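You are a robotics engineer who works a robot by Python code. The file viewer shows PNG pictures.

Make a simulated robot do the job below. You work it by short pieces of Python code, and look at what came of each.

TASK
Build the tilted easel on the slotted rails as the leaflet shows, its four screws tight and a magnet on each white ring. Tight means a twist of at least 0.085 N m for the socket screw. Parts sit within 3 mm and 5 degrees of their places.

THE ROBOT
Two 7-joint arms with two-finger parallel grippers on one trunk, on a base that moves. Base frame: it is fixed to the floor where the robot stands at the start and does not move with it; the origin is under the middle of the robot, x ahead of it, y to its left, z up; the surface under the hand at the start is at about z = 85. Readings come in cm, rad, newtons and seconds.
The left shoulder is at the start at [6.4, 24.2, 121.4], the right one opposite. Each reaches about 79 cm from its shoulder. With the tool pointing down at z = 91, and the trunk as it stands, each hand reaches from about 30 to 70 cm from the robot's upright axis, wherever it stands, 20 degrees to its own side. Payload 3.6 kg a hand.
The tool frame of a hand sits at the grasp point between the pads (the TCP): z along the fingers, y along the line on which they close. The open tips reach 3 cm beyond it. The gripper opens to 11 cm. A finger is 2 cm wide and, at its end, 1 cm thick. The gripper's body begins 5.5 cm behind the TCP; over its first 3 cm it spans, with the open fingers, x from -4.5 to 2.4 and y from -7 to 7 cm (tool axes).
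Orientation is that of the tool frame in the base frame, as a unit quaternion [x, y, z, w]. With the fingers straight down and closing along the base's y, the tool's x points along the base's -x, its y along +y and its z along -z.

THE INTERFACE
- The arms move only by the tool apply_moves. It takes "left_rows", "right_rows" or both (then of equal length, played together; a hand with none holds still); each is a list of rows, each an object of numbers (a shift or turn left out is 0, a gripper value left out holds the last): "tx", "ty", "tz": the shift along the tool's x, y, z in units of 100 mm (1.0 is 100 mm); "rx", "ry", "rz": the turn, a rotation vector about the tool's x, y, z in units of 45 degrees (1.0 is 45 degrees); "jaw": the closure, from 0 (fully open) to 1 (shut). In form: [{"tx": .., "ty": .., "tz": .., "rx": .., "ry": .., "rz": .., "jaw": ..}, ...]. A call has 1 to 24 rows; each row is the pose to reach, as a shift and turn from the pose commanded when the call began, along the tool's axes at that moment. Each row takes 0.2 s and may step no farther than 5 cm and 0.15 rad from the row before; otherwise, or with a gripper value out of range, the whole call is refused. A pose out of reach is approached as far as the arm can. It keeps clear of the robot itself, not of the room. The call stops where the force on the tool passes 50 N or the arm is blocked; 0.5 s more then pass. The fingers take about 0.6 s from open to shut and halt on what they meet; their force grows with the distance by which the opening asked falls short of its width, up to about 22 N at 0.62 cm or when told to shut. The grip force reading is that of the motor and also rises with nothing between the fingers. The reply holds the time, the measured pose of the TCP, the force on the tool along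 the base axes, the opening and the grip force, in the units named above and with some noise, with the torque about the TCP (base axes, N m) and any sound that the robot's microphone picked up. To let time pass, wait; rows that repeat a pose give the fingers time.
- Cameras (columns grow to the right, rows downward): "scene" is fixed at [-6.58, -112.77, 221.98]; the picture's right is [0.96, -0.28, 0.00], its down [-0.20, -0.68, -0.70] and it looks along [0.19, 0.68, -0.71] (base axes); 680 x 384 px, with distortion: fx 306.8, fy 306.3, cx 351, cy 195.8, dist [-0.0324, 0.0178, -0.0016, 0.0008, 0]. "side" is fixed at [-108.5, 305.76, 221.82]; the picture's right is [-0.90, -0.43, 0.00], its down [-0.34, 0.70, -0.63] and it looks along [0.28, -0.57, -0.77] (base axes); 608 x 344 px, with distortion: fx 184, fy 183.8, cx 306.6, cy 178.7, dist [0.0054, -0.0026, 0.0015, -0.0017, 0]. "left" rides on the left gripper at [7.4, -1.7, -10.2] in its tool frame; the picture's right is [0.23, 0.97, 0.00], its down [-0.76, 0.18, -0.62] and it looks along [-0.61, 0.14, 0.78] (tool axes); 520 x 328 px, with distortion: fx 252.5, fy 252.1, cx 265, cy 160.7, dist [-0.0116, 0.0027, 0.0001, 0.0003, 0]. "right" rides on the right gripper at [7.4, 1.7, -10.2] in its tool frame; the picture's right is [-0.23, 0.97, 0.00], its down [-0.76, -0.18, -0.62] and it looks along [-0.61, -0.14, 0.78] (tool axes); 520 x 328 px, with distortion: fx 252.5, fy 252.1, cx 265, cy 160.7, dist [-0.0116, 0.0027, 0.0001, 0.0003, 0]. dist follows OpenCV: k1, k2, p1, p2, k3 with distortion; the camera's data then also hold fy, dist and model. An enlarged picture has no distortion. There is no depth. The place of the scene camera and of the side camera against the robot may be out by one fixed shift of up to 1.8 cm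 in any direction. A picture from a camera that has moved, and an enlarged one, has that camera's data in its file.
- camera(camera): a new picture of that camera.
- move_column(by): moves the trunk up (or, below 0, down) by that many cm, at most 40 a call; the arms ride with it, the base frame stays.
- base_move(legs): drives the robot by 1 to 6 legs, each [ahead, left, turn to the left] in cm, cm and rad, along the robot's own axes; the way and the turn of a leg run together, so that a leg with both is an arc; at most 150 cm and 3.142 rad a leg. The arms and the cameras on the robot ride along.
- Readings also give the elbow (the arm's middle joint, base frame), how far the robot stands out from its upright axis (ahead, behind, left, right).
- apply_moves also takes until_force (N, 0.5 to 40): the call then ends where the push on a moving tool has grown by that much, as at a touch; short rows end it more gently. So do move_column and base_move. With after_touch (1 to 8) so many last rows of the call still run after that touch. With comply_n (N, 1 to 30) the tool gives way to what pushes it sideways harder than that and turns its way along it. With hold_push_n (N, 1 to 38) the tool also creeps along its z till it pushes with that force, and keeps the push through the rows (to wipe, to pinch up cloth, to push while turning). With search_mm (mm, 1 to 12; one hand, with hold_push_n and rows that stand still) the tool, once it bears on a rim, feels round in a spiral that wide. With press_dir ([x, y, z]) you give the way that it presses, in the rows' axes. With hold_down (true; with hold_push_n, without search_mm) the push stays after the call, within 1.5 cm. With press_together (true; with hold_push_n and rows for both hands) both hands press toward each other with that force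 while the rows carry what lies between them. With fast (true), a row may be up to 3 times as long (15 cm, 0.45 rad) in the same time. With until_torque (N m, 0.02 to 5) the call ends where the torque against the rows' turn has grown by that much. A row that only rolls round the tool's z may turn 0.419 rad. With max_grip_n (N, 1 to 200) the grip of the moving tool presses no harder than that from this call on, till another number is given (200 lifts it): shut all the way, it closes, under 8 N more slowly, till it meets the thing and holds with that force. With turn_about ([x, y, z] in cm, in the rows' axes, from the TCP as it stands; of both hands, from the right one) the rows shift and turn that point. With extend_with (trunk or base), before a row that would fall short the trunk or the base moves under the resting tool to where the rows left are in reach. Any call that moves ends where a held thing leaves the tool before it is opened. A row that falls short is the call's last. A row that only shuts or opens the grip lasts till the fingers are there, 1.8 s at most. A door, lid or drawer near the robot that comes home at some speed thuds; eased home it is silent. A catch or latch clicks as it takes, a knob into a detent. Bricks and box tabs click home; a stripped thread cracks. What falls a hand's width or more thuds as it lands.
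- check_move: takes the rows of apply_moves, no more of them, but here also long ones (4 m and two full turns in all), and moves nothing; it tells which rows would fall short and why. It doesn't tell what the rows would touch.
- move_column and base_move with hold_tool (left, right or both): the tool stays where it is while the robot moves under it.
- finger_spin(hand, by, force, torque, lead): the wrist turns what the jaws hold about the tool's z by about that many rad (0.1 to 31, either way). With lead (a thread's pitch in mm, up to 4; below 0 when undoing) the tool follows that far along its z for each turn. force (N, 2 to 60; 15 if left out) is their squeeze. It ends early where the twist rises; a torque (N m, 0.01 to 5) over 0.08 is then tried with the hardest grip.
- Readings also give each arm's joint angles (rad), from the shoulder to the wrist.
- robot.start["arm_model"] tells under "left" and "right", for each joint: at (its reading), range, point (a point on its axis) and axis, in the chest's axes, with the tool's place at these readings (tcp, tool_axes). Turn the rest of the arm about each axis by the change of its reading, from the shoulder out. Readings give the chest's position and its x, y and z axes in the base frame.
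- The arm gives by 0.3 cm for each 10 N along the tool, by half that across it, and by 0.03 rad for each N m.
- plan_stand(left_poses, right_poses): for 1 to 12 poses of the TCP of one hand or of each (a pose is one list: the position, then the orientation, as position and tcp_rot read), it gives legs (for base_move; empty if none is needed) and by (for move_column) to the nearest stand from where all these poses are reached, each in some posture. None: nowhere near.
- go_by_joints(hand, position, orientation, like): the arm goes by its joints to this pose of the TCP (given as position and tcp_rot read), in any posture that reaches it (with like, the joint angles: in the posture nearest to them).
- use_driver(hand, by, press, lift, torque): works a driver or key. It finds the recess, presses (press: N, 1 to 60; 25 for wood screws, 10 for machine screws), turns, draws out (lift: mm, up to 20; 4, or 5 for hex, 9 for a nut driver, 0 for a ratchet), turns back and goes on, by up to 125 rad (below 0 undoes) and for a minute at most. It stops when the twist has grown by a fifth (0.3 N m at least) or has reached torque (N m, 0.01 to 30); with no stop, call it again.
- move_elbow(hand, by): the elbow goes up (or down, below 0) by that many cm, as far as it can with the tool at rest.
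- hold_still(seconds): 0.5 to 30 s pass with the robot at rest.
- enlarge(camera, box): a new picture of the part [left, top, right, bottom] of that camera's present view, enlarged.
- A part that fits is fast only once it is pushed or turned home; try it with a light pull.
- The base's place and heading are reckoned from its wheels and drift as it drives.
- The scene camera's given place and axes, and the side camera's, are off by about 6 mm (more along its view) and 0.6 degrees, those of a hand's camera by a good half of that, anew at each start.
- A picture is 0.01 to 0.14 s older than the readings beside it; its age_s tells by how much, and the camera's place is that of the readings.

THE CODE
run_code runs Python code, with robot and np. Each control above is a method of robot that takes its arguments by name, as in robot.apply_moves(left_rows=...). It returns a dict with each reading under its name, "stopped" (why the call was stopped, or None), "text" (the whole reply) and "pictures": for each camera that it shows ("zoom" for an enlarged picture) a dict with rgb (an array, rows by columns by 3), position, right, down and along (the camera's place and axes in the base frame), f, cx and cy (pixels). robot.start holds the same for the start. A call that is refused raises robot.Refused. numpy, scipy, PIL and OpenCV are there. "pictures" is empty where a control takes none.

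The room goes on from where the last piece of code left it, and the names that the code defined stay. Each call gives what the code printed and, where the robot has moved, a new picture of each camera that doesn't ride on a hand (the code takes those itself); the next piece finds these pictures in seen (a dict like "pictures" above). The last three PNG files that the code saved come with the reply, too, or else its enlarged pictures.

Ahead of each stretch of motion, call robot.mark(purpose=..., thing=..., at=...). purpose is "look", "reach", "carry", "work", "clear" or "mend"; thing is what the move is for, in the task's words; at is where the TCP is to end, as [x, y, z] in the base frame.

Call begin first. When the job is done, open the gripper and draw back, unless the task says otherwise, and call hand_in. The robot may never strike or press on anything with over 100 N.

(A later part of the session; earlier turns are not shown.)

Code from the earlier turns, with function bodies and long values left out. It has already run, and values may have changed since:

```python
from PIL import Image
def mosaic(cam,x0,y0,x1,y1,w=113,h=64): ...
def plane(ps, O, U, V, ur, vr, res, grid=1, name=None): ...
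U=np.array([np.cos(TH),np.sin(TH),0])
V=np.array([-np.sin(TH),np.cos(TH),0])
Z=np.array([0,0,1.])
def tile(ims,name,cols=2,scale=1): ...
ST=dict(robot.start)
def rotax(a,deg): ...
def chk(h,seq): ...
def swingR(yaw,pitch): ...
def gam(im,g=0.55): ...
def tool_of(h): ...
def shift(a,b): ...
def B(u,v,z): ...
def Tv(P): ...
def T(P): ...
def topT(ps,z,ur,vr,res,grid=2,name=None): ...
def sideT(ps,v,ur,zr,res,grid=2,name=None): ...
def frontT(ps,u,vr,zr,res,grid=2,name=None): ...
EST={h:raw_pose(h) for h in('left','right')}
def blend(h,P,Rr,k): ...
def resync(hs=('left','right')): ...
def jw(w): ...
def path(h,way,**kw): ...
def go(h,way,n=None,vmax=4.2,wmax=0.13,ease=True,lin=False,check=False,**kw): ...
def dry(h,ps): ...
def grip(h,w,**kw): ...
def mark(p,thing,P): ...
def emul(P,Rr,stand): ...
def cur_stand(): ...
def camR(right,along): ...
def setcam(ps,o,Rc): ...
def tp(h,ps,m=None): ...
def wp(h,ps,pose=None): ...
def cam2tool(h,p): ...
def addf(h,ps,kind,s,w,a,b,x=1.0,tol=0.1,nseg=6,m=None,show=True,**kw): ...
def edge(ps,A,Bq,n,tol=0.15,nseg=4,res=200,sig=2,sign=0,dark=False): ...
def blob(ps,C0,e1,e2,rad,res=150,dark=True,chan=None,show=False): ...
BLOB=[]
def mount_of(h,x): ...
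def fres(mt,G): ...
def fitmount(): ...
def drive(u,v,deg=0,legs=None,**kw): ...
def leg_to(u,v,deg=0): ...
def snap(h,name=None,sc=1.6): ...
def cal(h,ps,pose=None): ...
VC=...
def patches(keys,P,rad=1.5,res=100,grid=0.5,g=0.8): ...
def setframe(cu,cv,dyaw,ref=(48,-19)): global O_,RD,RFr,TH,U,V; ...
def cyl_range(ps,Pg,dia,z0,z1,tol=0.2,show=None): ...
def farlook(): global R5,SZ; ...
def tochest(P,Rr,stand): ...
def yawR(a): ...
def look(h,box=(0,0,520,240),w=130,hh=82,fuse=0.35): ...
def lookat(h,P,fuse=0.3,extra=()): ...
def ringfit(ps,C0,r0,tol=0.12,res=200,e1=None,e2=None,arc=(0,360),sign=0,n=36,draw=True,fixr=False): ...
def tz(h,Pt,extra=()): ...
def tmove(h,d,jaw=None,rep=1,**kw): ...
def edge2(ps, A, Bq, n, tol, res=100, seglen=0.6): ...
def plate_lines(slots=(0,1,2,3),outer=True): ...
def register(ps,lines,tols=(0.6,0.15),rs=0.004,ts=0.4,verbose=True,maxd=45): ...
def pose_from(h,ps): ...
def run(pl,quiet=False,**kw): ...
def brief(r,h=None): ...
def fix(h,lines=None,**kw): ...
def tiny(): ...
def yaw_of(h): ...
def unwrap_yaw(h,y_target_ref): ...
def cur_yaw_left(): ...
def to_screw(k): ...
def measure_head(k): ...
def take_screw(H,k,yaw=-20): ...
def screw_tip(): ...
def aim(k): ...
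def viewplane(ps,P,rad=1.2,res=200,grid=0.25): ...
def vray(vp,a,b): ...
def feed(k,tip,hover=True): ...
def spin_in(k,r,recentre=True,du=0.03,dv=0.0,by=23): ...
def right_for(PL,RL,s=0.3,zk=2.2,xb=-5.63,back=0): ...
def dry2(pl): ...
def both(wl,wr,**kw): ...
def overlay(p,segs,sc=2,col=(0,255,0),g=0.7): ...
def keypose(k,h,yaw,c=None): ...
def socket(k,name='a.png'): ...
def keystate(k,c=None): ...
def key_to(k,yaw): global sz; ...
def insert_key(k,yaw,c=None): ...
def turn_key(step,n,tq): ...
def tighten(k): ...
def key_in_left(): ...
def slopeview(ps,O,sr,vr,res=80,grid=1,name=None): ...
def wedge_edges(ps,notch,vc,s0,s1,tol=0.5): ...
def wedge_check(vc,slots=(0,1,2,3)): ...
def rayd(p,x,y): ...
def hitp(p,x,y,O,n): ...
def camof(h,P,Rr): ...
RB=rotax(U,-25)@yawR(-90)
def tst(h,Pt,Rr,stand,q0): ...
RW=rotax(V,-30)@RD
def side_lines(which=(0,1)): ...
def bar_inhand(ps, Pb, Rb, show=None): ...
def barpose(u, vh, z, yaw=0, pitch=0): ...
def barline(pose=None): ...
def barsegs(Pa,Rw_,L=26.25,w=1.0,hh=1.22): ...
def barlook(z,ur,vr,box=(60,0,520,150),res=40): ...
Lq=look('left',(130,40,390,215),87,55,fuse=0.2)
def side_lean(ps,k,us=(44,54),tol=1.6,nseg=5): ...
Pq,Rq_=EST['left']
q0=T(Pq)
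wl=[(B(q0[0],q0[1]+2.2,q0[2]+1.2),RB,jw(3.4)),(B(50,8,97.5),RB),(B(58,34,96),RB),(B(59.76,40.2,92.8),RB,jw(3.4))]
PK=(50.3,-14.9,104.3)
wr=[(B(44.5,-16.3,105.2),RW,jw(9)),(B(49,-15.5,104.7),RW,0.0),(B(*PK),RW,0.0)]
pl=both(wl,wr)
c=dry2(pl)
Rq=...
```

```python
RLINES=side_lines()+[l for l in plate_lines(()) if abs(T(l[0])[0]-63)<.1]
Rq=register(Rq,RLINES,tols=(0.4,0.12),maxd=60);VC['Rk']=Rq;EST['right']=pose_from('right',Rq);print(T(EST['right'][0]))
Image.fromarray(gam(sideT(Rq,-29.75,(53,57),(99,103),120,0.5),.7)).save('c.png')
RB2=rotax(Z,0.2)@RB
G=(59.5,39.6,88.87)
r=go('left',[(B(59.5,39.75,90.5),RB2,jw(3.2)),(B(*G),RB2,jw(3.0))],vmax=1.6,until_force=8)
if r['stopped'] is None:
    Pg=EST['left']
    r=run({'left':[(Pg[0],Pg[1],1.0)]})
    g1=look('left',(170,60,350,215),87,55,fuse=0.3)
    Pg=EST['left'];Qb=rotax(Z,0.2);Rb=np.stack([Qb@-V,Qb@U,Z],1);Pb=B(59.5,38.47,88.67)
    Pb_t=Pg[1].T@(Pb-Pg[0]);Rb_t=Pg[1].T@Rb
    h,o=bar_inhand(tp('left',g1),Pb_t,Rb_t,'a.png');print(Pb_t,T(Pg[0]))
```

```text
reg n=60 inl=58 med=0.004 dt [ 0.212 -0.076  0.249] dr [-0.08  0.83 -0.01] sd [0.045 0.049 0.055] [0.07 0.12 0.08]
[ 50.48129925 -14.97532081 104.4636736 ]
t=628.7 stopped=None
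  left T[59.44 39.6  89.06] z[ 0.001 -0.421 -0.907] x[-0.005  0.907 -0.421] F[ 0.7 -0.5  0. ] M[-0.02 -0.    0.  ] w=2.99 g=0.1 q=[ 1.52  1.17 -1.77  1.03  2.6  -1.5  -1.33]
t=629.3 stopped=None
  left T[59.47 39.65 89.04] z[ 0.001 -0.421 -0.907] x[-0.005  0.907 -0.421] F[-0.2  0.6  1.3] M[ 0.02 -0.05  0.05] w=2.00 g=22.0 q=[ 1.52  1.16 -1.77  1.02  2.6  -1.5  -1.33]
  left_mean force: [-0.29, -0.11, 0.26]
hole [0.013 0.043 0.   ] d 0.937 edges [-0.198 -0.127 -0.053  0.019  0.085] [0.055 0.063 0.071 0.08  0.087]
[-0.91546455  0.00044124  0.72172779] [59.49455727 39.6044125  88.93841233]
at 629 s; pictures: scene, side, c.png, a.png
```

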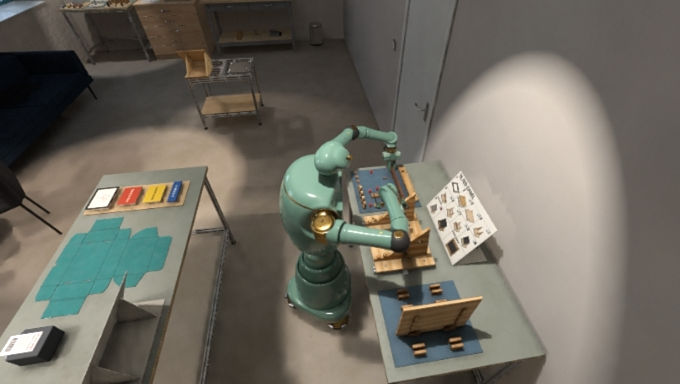

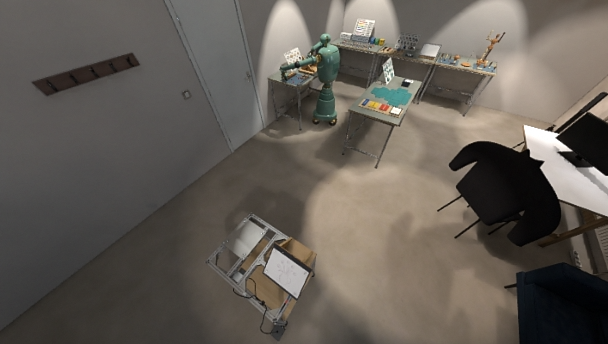

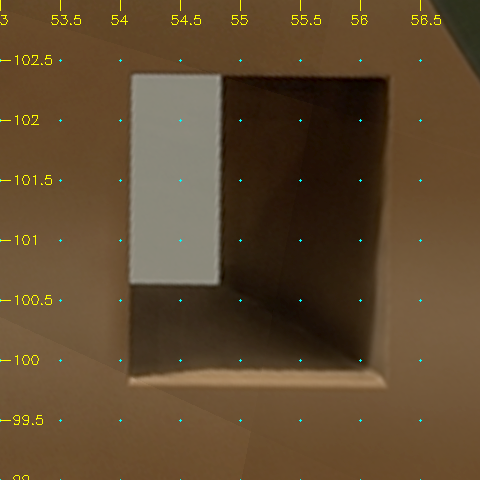

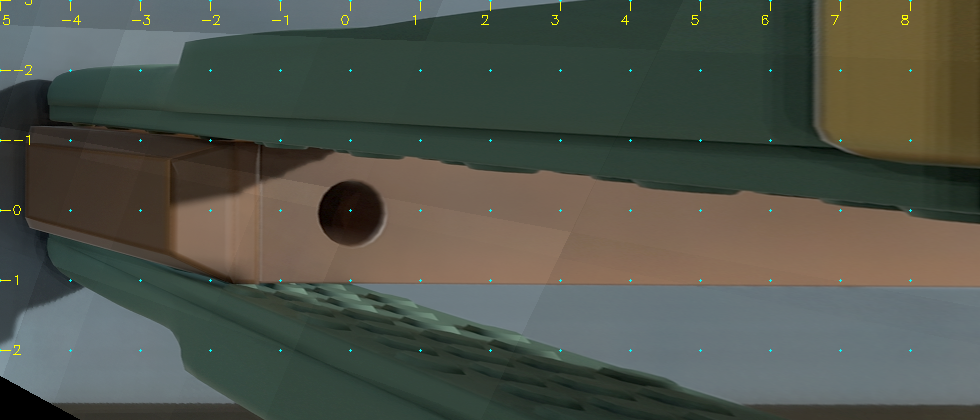

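```python
def hole_lines(vc,cu,cz):
    a,b=1.07,1.29
    return [(B(cu-a+.2,vc,cz+s*b),B(cu+a-.2,vc,cz+s*b),Z) for s in(-1,1)]+[(B(cu-a,vc,cz-b+.2),B(cu-a,vc,cz+b-.2),U)]
Rq=register(Rq,RLINES+hole_lines(-29.75,55.0,101.03)*3,tols=(0.3,0.1),maxd=60);VC['Rk']=Rq;EST['right']=pose_from('right',Rq);print(T(EST['right'][0]),Tv(EST['right'][1][:,2]))
BAR=dict(P=Pb_t+Rb_t@np.array([0.013,0.043,-1.22]),R=Rb_t)
print('bar dir in tool',Rb_t[:,0].round(4))
Pg=EST['left']
mark('carry','second bar',barpose(55.05,-4.6,101.03)[0])
r=go('left',[(Pg[0]+Z*3,Pg[1]),barpose(57,33.5,98.5),barpose(55.05,24.6,101.03)],vmax=2.6,check=True)
g2=look('left',(170,60,350,215),87,55,fuse=0.3)
h,o=bar_inhand(tp('left',g2),Pb_t,Rb_t)
Pa,Rw_=barline();print('bar',T(Pa).round(2),Tv(Rw_[:,0]).round(4))
pr=snap('right');prw=wp('right',[pr])[0]
Rq=wp('right',mosaic('right',380,40,520,190,87,55))
Image.fromarray(overlay(prw,barsegs(Pa,Rw_),2)).save('a.png')
Image.fromarray(gam(topT(Rq,102.25,(50,60),(-8,8),60,1),.7)).save('b.png')
```

```text
reg n=79 inl=66 med=0.002 dt [-0.22  -0.009 -0.196] dr [ 0.01 -0.53  0.  ] sd [0.022 0.034 0.023] [0.05 0.04 0.06]
[ 50.31120132 -14.98258032 104.37146777] [ 0.49339127 -0.00226107 -0.86980454]
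bar dir in tool [-0.9068 -0.0011  0.4217]
t=632.0 stopped=None
  left T[ 54.72  25.68 102.3 ] z[-0.002 -0.418 -0.908] x[-0.006  0.908 -0.418] F[-1.5  0.  -1.1] M[0.17 0.04 0.  ] w=2.01 g=22.3 q=[ 1.9   1.32 -1.78  1.76  2.45 -1.57 -0.62]
hole [ 0.015  0.044 -0.   ] d 0.934 edges [-0.201 -0.129 -0.057  0.015  0.08 ] [0.051 0.057 0.061 0.065 0.14 ]
bar [ 54.88  24.56 100.84] [ 0.003  -1.     -0.0033]
at 632 s; pictures: scene, side, a.png, b.png
```

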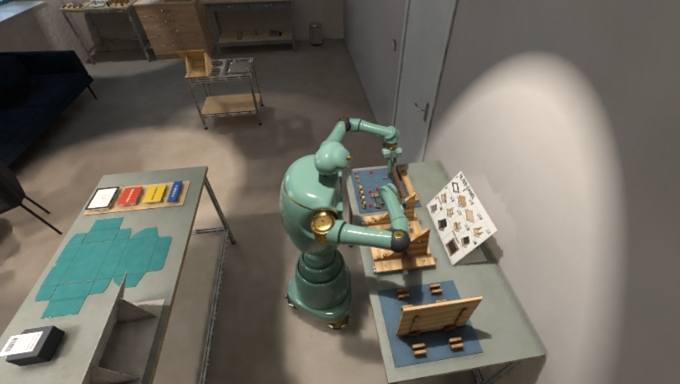

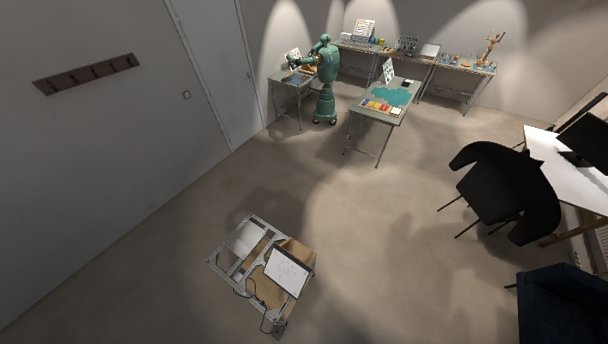

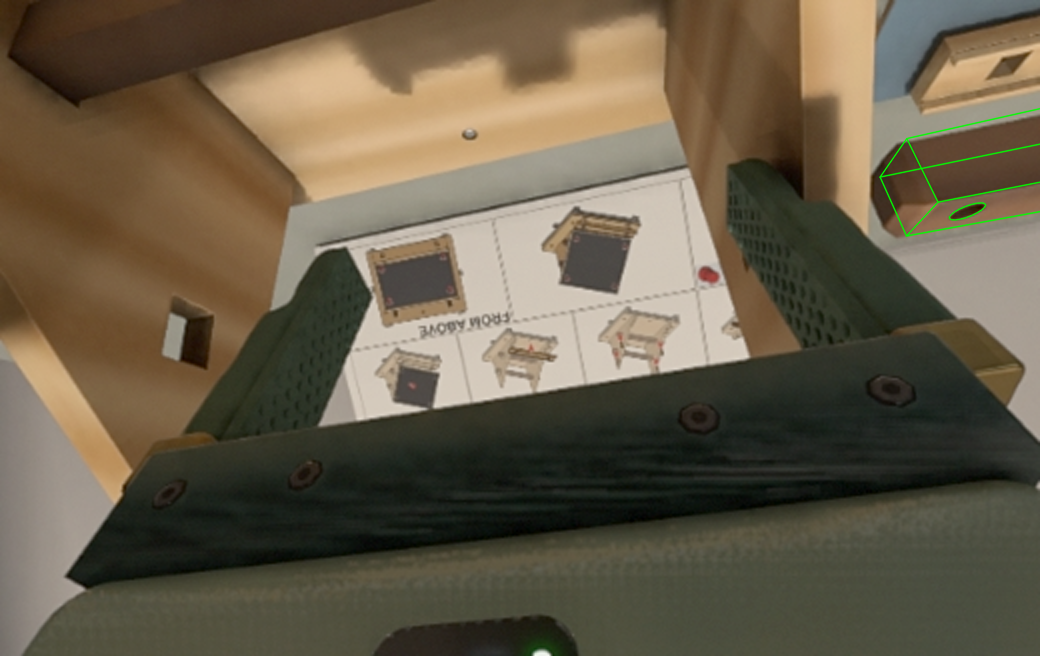

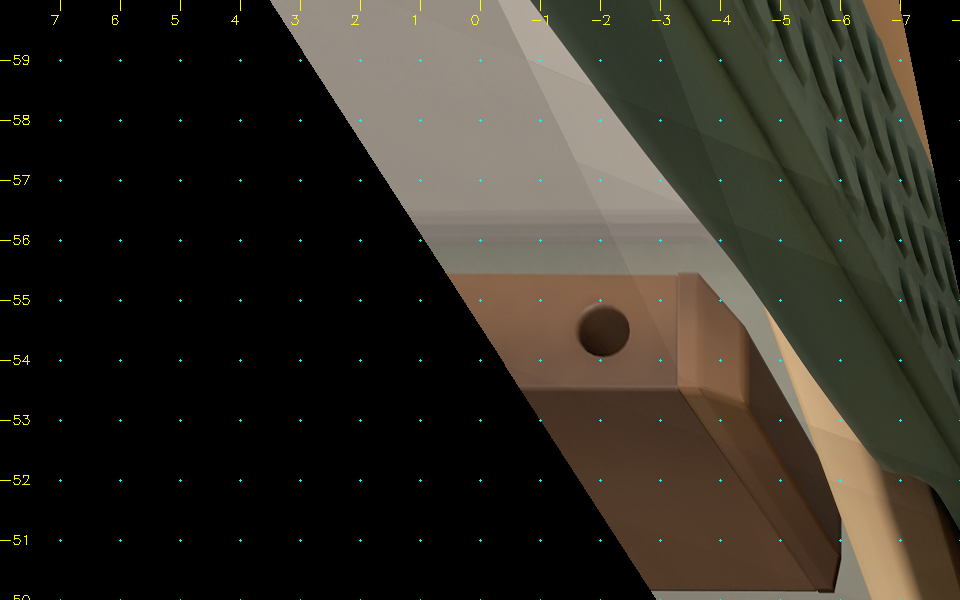

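```python
r=go('left',[barpose(55.0,23.0,101.03),barpose(55.02,12,101.03)],vmax=0.55,lin=True,ease=(False,True),until_force=7)
Pa,Rw_=barline();print('bar',T(Pa).round(2),Tv(Rw_[:,0]).round(4))
pr=snap('right');prw=wp('right',[pr])[0]
Rq=wp('right',mosaic('right',200,40,520,200,87,55))
Image.fromarray(overlay(prw,barsegs(Pa,Rw_),2)).save('a.png')
Image.fromarray(gam(topT(Rq,102.25,(49,59),(-19,1),55,1),.7)).save('b.png')
print(Tv(np.array(ST['right_wrist_force'])))
```

```text
t=637.5 stopped=None
  left T[ 55.01  13.25 102.63] z[ 0.002 -0.421 -0.907] x[ 0.005  0.907 -0.421] F[-0.2 -0.6 -0.6] M[0.13 0.04 0.07] w=2.01 g=22.2 q=[ 1.88  1.09 -1.78  1.89  2.31 -1.37 -0.36]
bar [ 55.05  12.07 101.11] [-0.0038 -1.     -0.0009]
[-0.61925898  0.12852361  1.1       ]
at 638 s; pictures: scene, side, a.png, b.png
```

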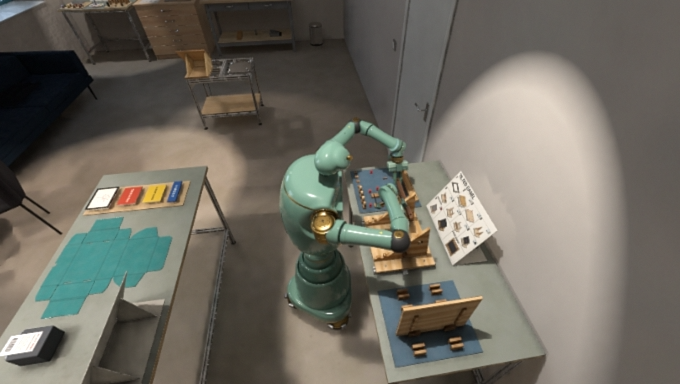

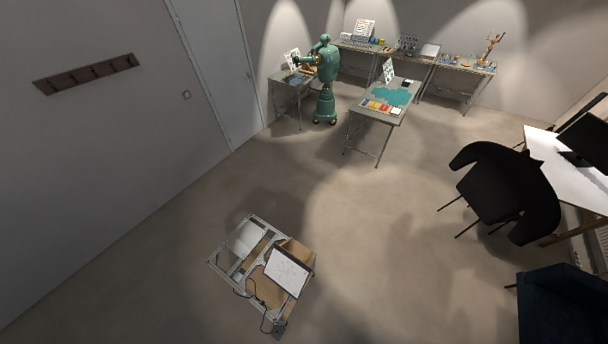

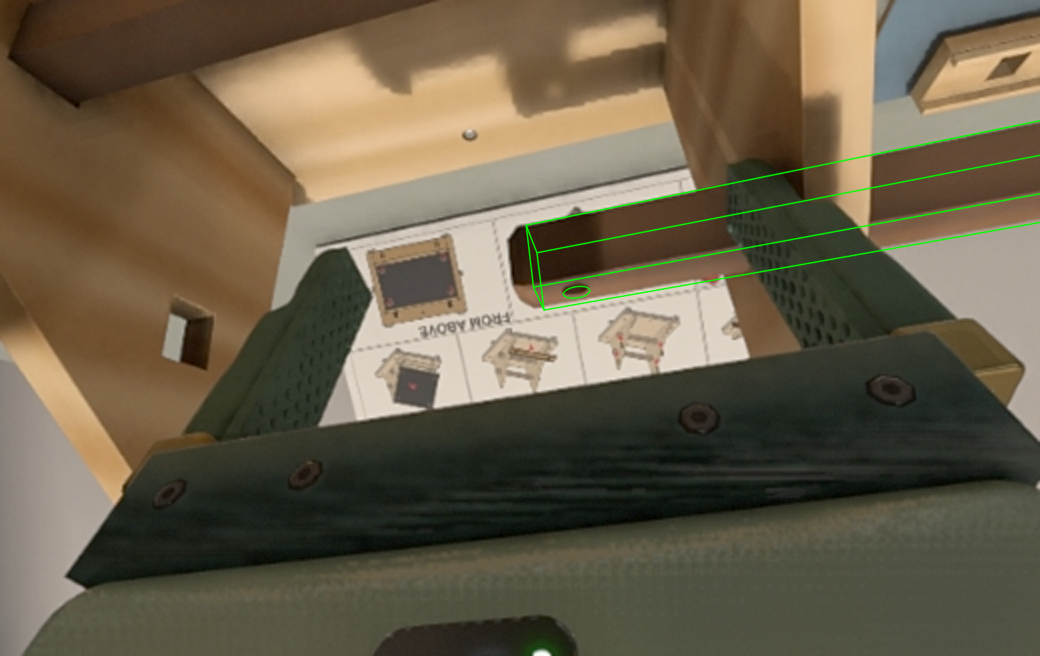

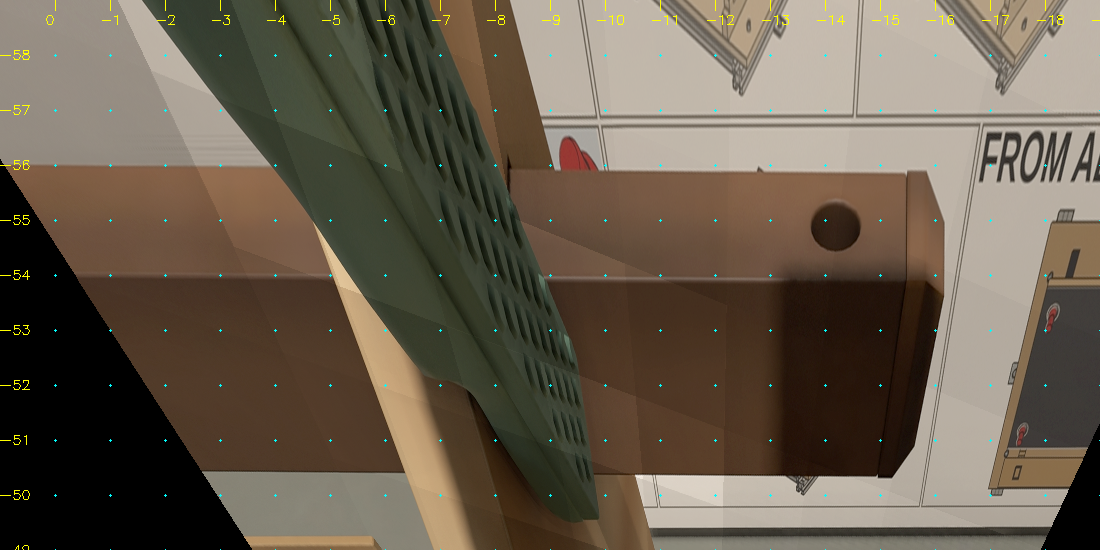

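```python
r=go('left',[barpose(55.06,-0.5,101.06,yaw=0.05)],vmax=0.55,lin=True,ease=(False,True),until_force=7)
Rq=barlook(102.25,(49,59),(-32,0),box=(30,40,520,210))
Image.fromarray(gam(frontT(Rq,54.0,(-33,-3),(98,108),42,1),.7)).save('a.png')
print(Tv(np.array(ST['right_wrist_force'])))
```

```text
t=643.1 stopped=None
  left T[ 55.08   0.7  102.48] z[ 0.003 -0.421 -0.907] x[-0.003  0.907 -0.421] F[ 1.   0.  -0.9] M[0.12 0.   0.01] w=2.01 g=22.5 q=[ 1.91  0.75 -1.82  1.85  2.2  -1.2  -0.12]
bar [ 55.11  -0.46 101.01] [ 0.0027 -1.     -0.0008]
[ 0.03505322 -0.29794508  0.        ]
at 643 s; pictures: scene, side, b.png, a.png
```

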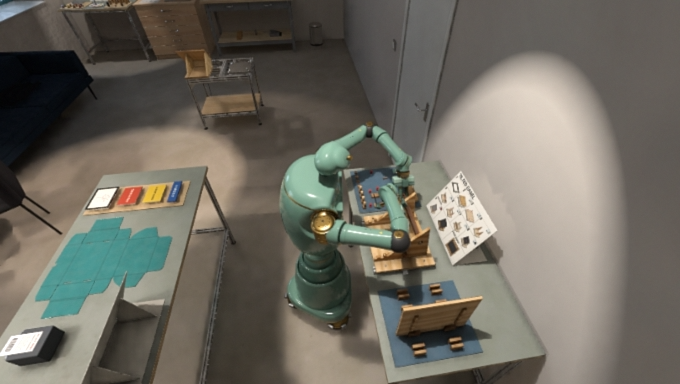

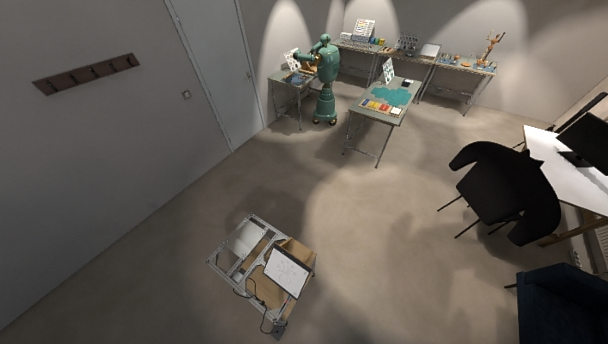

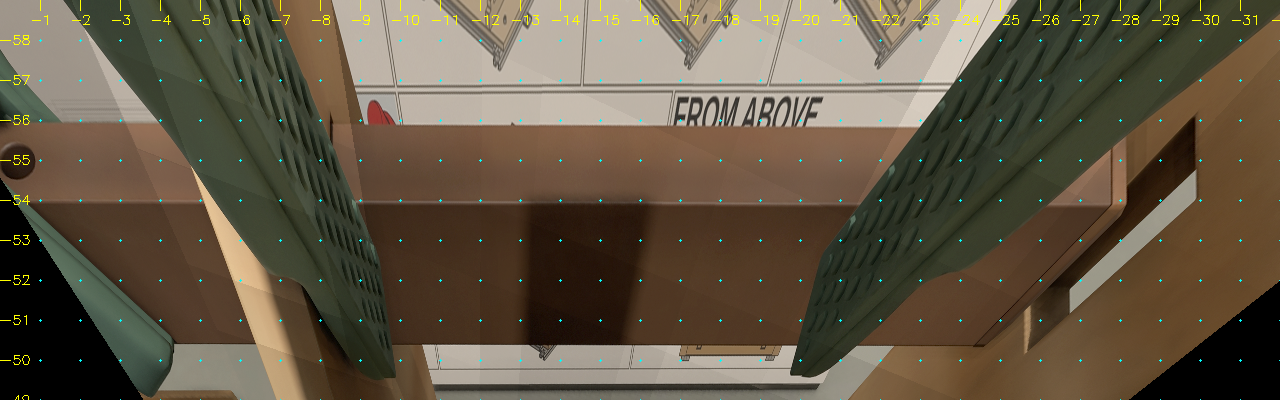

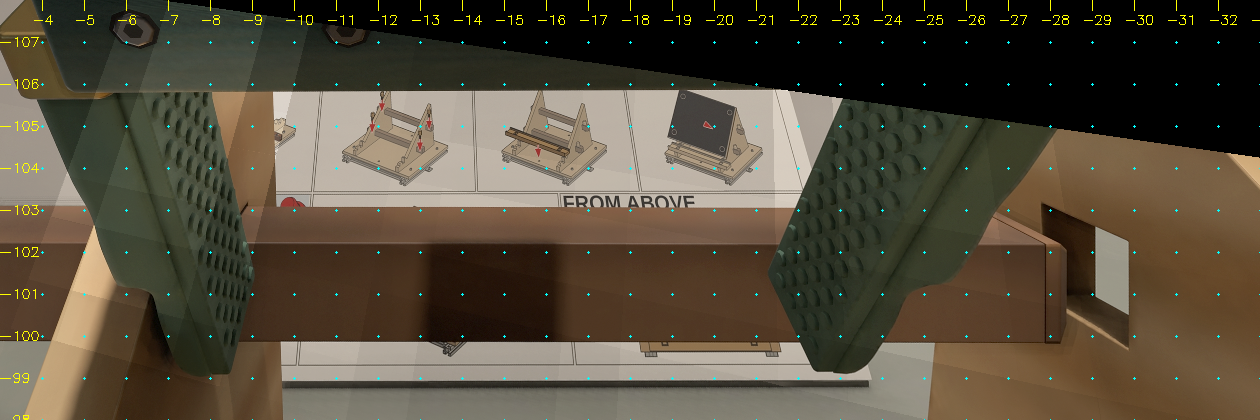

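```python
Pq,Rq_=EST['left']
r=go('left',[(Pq-V*4.3+Z*0.01,Rq_)],vmax=0.4,lin=True,ease=(False,True),until_force=5)
Pa,Rw_=barline();print('bar',T(Pa).round(2),Tv(Rw_[:,0]).round(4))
Rq=wp('right',mosaic('right',0,0,520,230,130,82))
Image.fromarray(gam(slopeview(Rq,B(39.55,0,92.5),(6,26),(-34,-2),34,1),.7)).save('a.png')
Lq=look('left',(130,40,390,215),87,55,fuse=0.2)
Image.fromarray(gam(topT(Lq,102.2,(52,58),(-9,-1),100,0.5),.7)).save('c.png')
print(Tv(np.array(ST['right_wrist_force'])))
```

```text
t=645.8 stopped=None
  left T[ 55.11  -3.64 102.53] z[ 0.003 -0.42  -0.907] x[-0.002  0.907 -0.42 ] F[-0.3 -0.1 -0.4] M[ 0.15 -0.02 -0.02] w=2.01 g=22.1 q=[ 1.9   0.63 -1.81  1.8   2.17 -1.18 -0.04]
bar [ 55.13  -4.77 101.03] [ 0.0024 -1.     -0.0011]
[-0.01752417 -0.7068896   0.3       ]
at 646 s; pictures: scene, side, a.png, c.png
```

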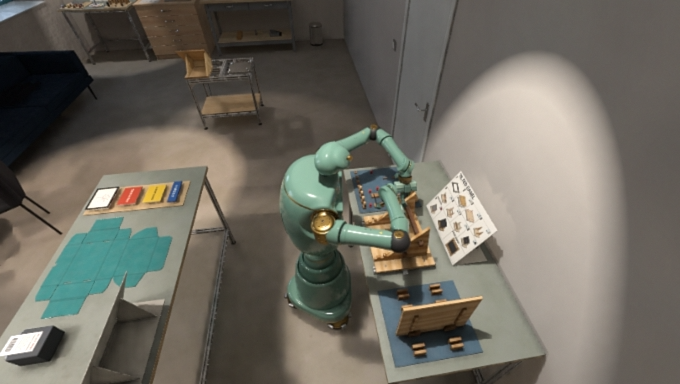

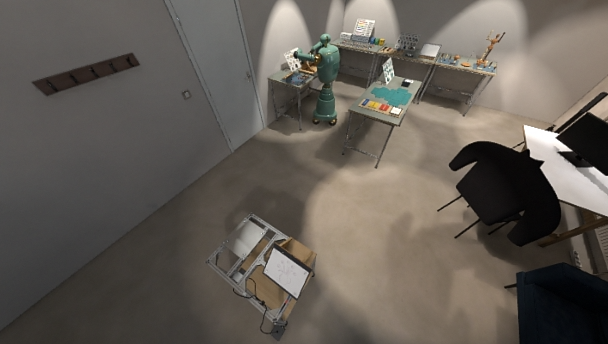

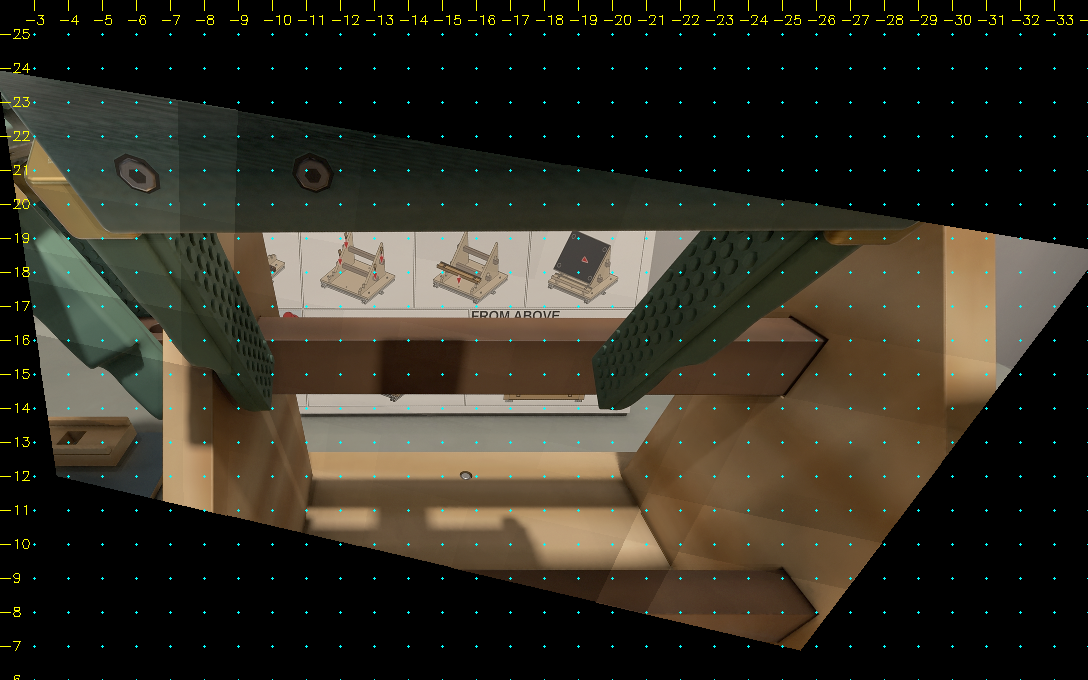

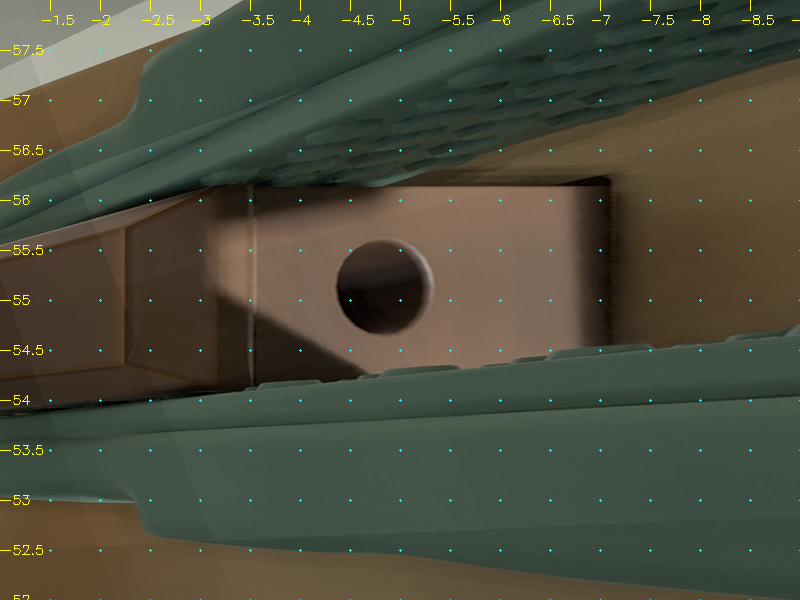

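```python
ims=[]
for k in ['L3','L4','L5','L6','Lk','Lb','Ls','Lh']:
    if k in VC:
        try:
            im=gam(topT(VC[k],90.7,(33,39),(6,25),30,1),.7);print(k,T(VC[k][0]['position']).round(1),im.mean().round(0));ims.append(im)
        except Exception as e: print(k,e)
tile(ims,'a.png',2)
chk('left',[(B(35.6,23.65,96),RB,cur_stand()[:3]),(B(35.6,23.65,91.65),RB,cur_stand()[:3]),(B(35.6,19.15,96),RB,cur_stand()[:3]),(B(35.6,19.15,91.65),RB,cur_stand()[:3])])
```

```text
L3 [  9.7  -7.7 134.2] 90.0
L4 [ 17.7  10.5 131.1] 90.0
L5 [ 53.2   2.5 131.2] 3.0
L6 [ 41.6  20.4 109.7] 67.0
Lk [ 41.6  20.4 109.7] 3.0
Lb [54.1 48.7 99.4] 65.0
Ls [ 27.8  24.7 104.1] 6.0
Lh [ 30.9  -2.7 104.8] 3.0
left hand would fall short: row 3 (row 3: joint 4 at its end (1 is at the shoulder); short by 1.6 cm and 0.0 rad; another posture of the arm reaches the last pose; with extend_with the robot looks for a place from which the rows are in reach)
at 646 s; pictures: scene, side, a.png
```

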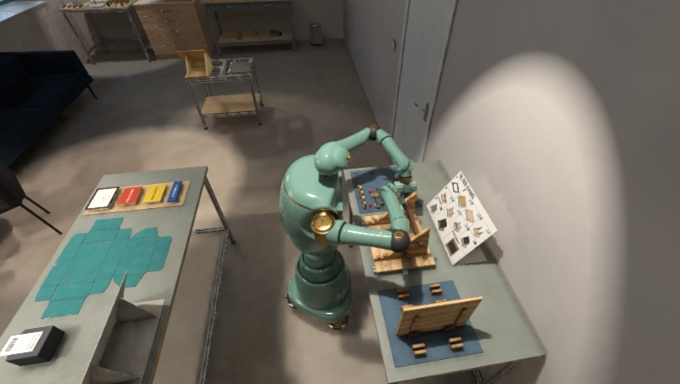

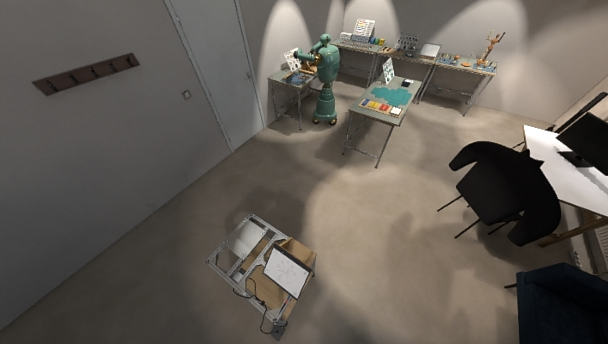

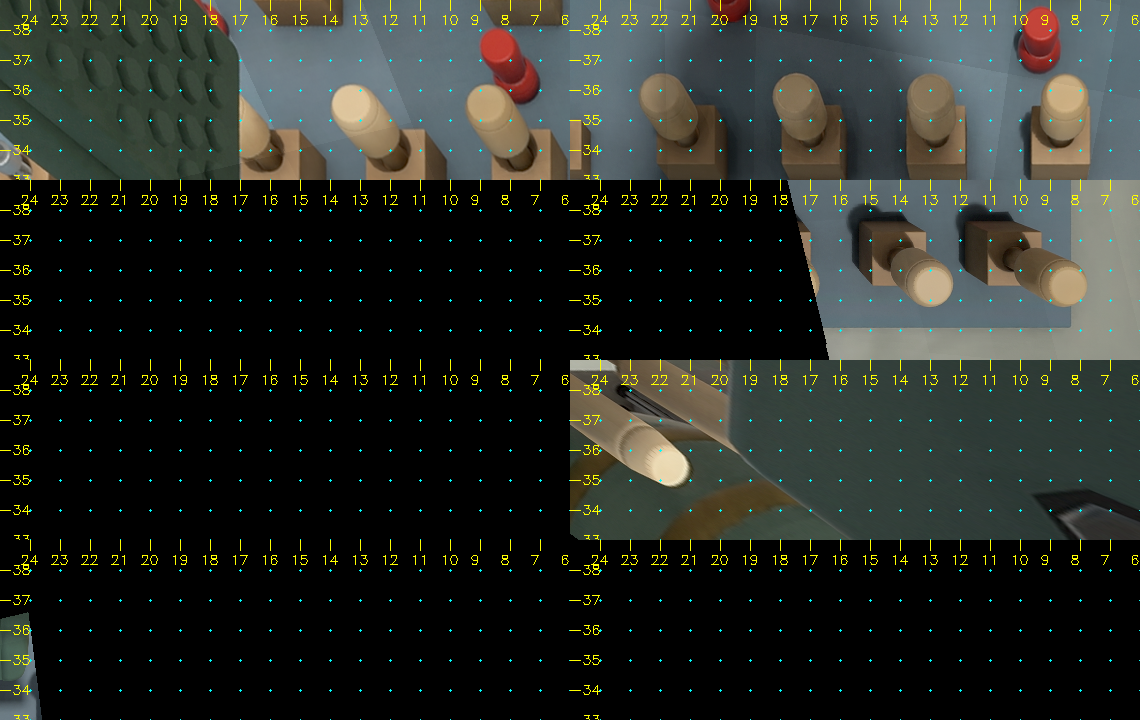

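```python
Pq,Rq_=EST['left']
r=go('left',[(Pq-V*0.55,Rq_)],vmax=0.3,lin=True,ease=False,quiet=True)
Pq,Rq_=EST['left'];q0=T(Pq)
mark('clear','second bar',B(54,3,104))
r=run({'left':[(Pq,Rq_,jw(3.4))]},quiet=True)
mark('reach','first peg',B(35.6,23.4,91.75))
r=go('left',[(B(q0[0],q0[1]+2.4,q0[2]+1.0),RB,jw(3.4)),(B(52,6,103),RB),(B(39,22,98),RB),(B(35.6,24.2,95.0),RB,jw(3.2))],check=True)
Lp=look('left',(130,0,400,215),87,55,fuse=0.3);VC['Lp']=Lp
Image.fromarray(gam(topT(Lp,90.8,(33,38.5),(15,26),90,0.5),.7)).save('b.png')
snap('left','a.png')
Rq=wp('right',mosaic('right',0,0,520,230,130,82))
Image.fromarray(gam(slopeview(Rq,B(39.55,0,92.5),(6,22),(-34,-2),34,1),.7)).save('c.png')
```

```text
t=649.7 stopped=None
  left T[35.51 24.28 94.88] z[-0.001 -0.422 -0.907] x[-0.003  0.907 -0.422] F[ 0.2  0.4 -0.3] M[0.04 0.   0.  ] w=3.30 g=0.1 q=[ 1.78  1.86 -1.93  2.44  2.07 -1.33 -0.6 ]
at 650 s; pictures: scene, side, b.png, a.png, c.png
```

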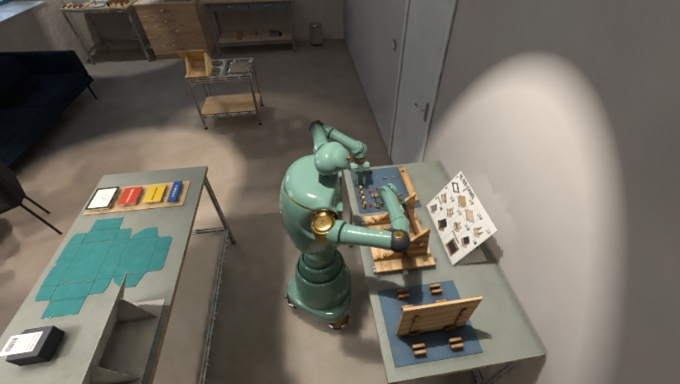

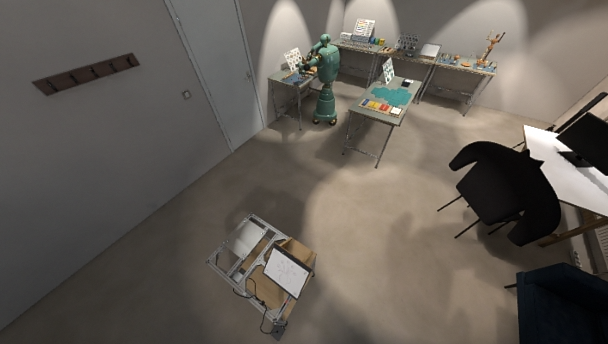

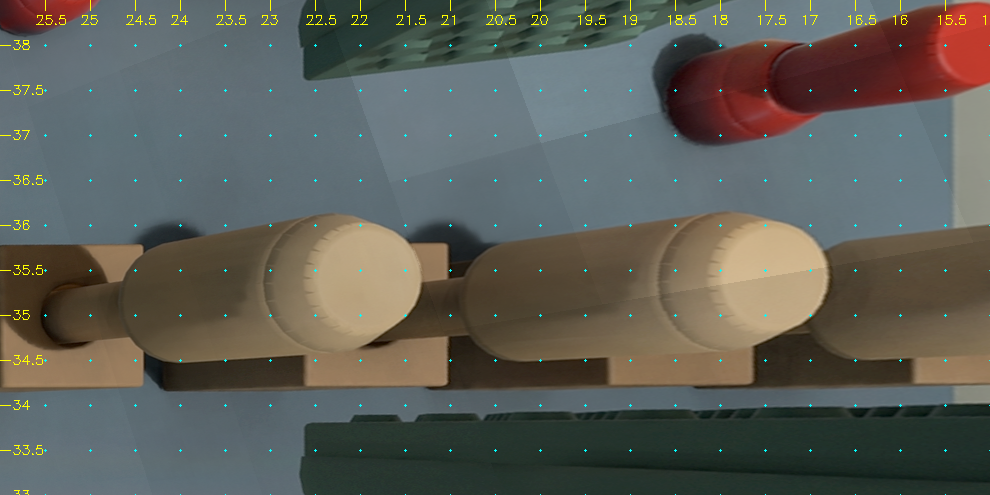

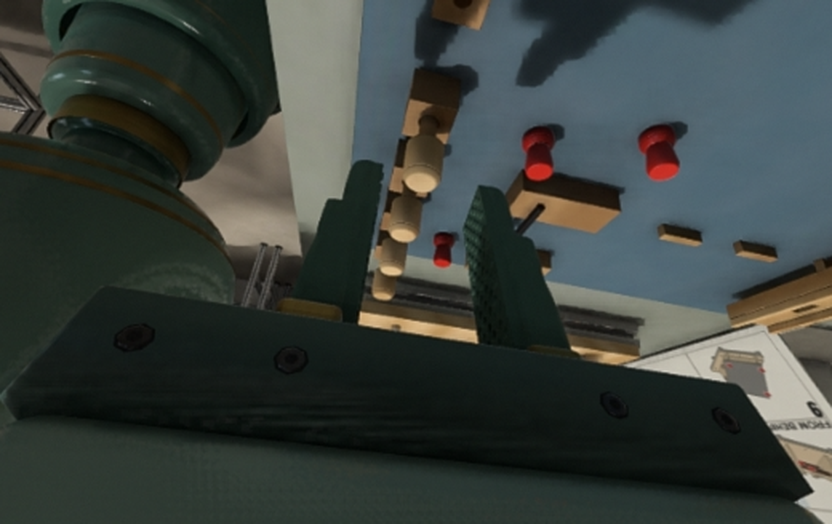

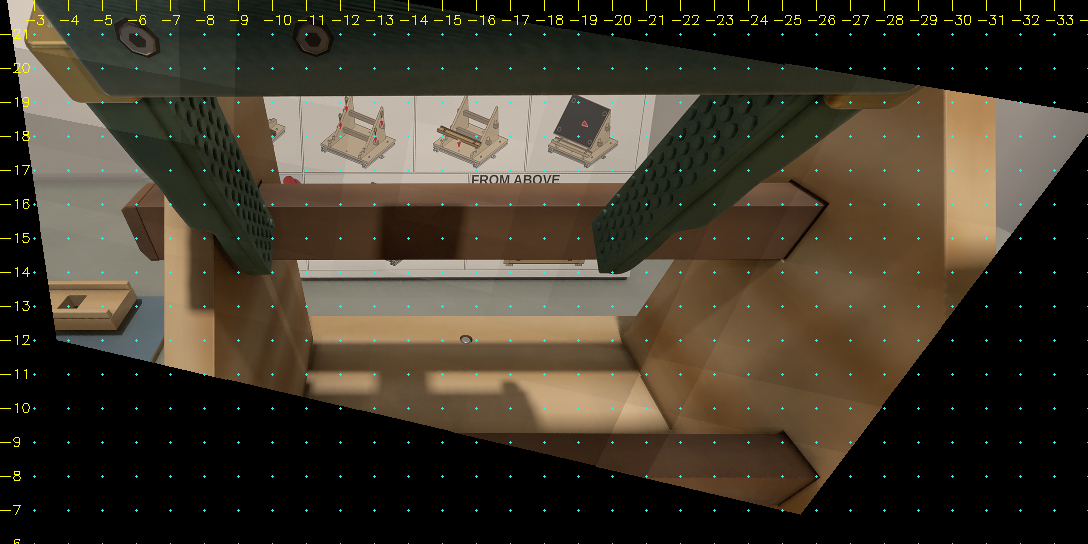

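```python
def peg_meas(tps,C0,Rt,show=None,rad=4):
    # tps: pictures in the tool frame; C0 top centre guess (tool); Rt: world axes (u,v,z) in the tool frame as columns
    c,d=ringfit(tps,C0,0.64,tol=0.2,e1=Rt[:,0],e2=Rt[:,1],draw=True);print('top',(Rt.T@(c-C0)).round(3),'d %.3f'%d);return c,d
G=(35.4,23.43,91.85)
r=go('left',[(B(*G),RB,jw(2.6))],vmax=1.4,until_force=6)
Pg=EST['left']
g0=look('left',(200,60,340,200),87,55,fuse=0.3);Pg=EST['left']
BLOB.clear()
c,d=ringfit(g0,B(35.4,21.98,90.8),0.64,tol=0.2);print(T(c),d)
c2,d2=ringfit(Lp,B(35.4,21.98,90.8),0.64,tol=0.2);print(T(c2),d2,T(Pg[0]))
tile(BLOB,'b.png');snap('left','a.png')
```

```text
t=651.7 stopped=None
  left T[35.44 23.44 92.  ] z[-0.001 -0.423 -0.906] x[ 0.006  0.906 -0.423] F[ 0.   0.7 -0.1] M[0.03 0.02 0.03] w=2.58 g=0.1 q=[ 1.74  1.8  -2.02  2.43  1.92 -1.19 -0.62]
[35.38532229 22.14821836 90.8       ] 1.193945237617486
[35.40205349 21.97666429 90.8       ] 1.2841902442121158 [35.41402643 23.42182634 91.92825712]
at 652 s; pictures: scene, side, b.png, a.png
```

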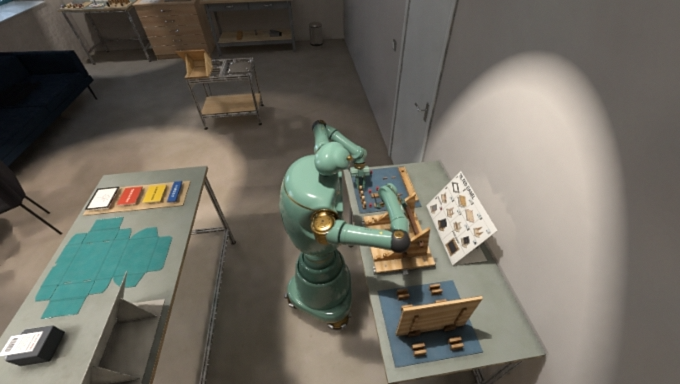

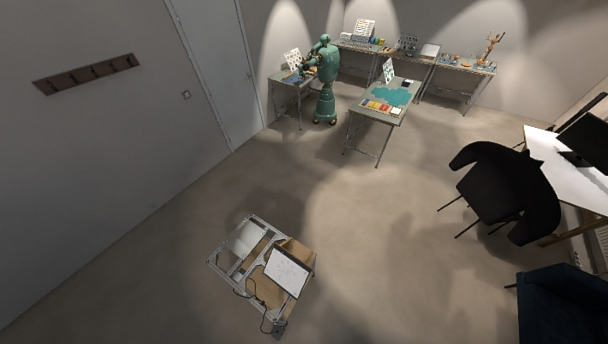

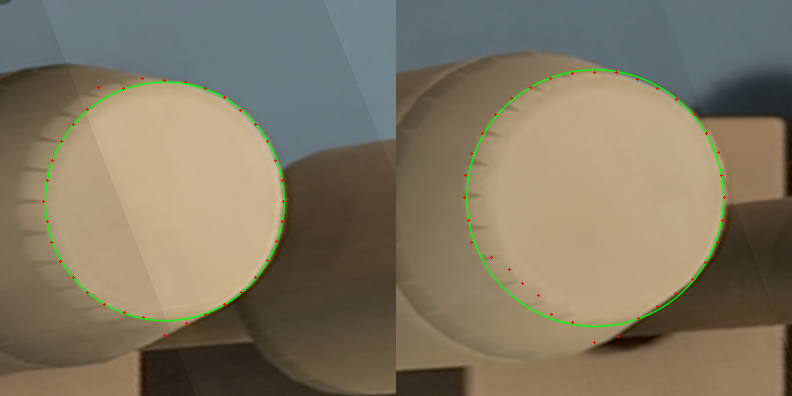

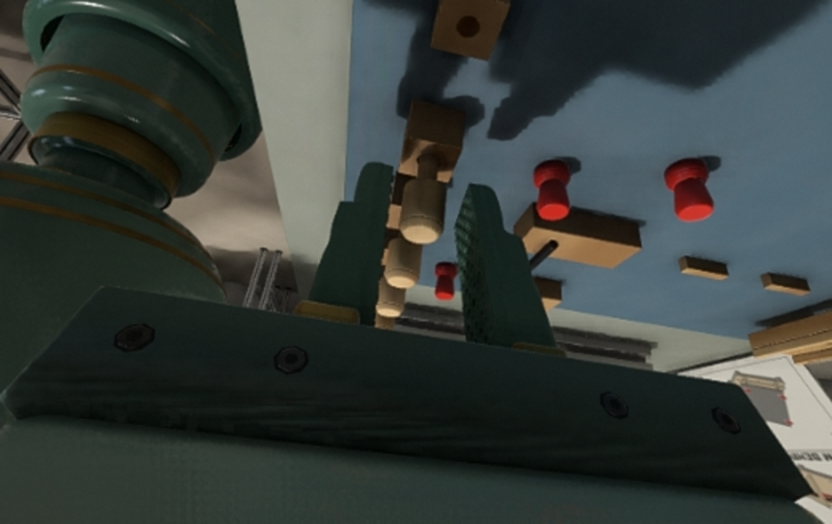

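```python
for nm,ps_ in(('Lp',Lp),('g0',g0)):
    o=T(ps_[0]['position']);res_=[]
    for v0 in(21.45,16.95,12.45):
        pts,ds=edge(ps_,B(35.25,v0,90.8),B(35.55,v0,90.8),V,0.45,1,res=150,sig=2);res_.append(T(pts)[0,1])
    print(nm,o.round(2),np.round(res_,3),np.diff(res_).round(3))
Image.fromarray(gam(topT(g0,90.8,(33.5,37.5),(11,27),75,0.5),.7)).save('b.png')
Image.fromarray(gam(sideT(g0,22.0,(33.5,37.5),(85,92),120,0.5),.7)).save('a.png')
```

```text
Lp [ 33.75  35.02 100.78] [21.329 16.806 12.294] [-4.523 -4.512]
g0 [33.68 34.2  97.77] [21.557 17.08  12.599] [-4.477 -4.48 ]
at 652 s; pictures: b.png, a.png
```

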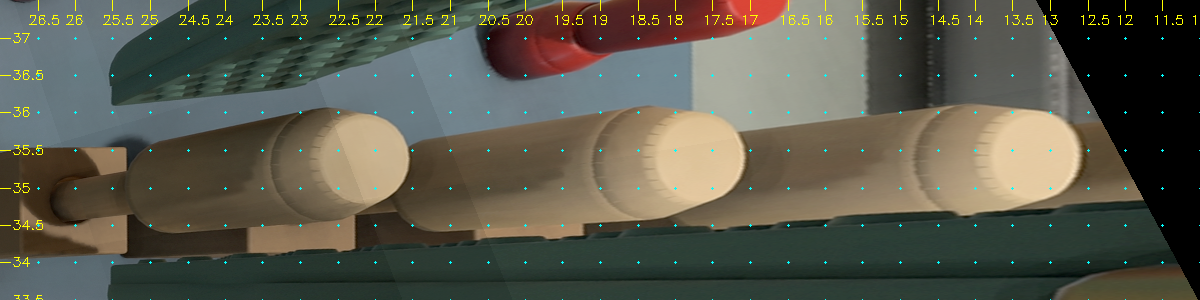

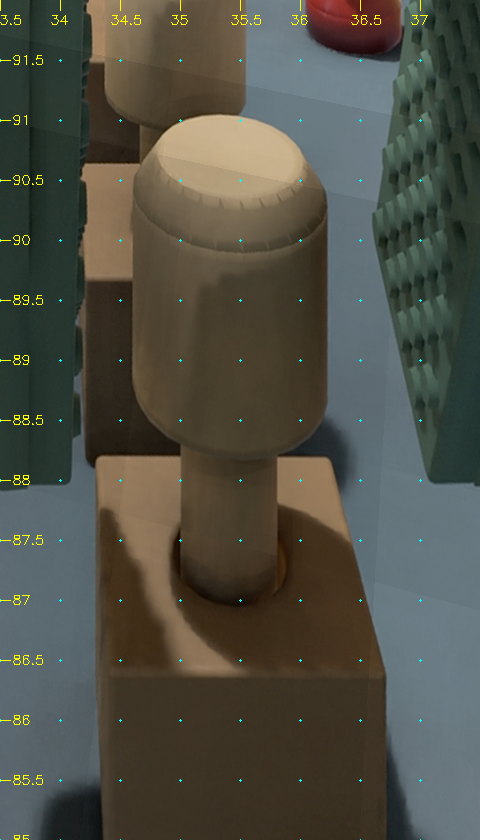

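```python
Pg=EST['left']
PEG=dict(top=Pg[1].T@(B(35.41,22.1,90.77)-Pg[0]),R=Pg[1].T@np.stack([U,V,Z],1));print(PEG['top'])
r=run({'left':[(Pg[0],Pg[1],1.0)]})
q0=T(Pg[0]);H=(48.03,-3.28,101.9)
mark('carry','first peg',B(48.03,-3.28,98))
r=go('left',[(B(q0[0],q0[1],q0[2]+3.0),RB),(B(37.5,23,98.6),RB),(B(46.5,5,102.6),RB),(B(*H),RB)],vmax=3.6,check=True)
Lq=look('left',(150,20,380,215),87,55,fuse=0.3);VC['Lq']=Lq
tq=tp('left',Lq);Rt=PEG['R']
Image.fromarray(gam(plane(tq,PEG['top'],Rt[:,0],Rt[:,2],(-2.5,2.5),(1,-8),100,0.5),.7)).save('a.png')
Image.fromarray(gam(topT(Lq,94.67,(45,51),(-9,-1),100,0.5),.7)).save('b.png')
snap('left','c.png');print(T(EST['left'][0]))
```

```text
[-0.70702106 -0.00215911  1.60901125]
t=652.4 stopped=None
  left T[35.38 23.31 92.07] z[-0.003 -0.424 -0.905] x[ 0.007  0.905 -0.424] F[ 0.1 -0.2 -0.3] M[ 0.01 -0.01  0.03] w=1.48 g=21.8 q=[ 1.74  1.8  -2.02  2.43  1.92 -1.19 -0.62]
  left_mean force: [0.33, -0.15, -0.16]
t=655.3 stopped=None
  left T[ 48.03  -3.29 101.71] z[-0.003 -0.421 -0.907] x[-0.     0.907 -0.421] F[ 0.2  0.1 -0.1] M[ 0.01  0.   -0.01] w=1.48 g=22.2 q=[ 1.91  0.7  -1.81  2.09  2.01 -1.14  0.18]
[ 48.02811717  -3.30203874 101.73761418]
at 655 s; pictures: scene, side, a.png, b.png, c.png
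```

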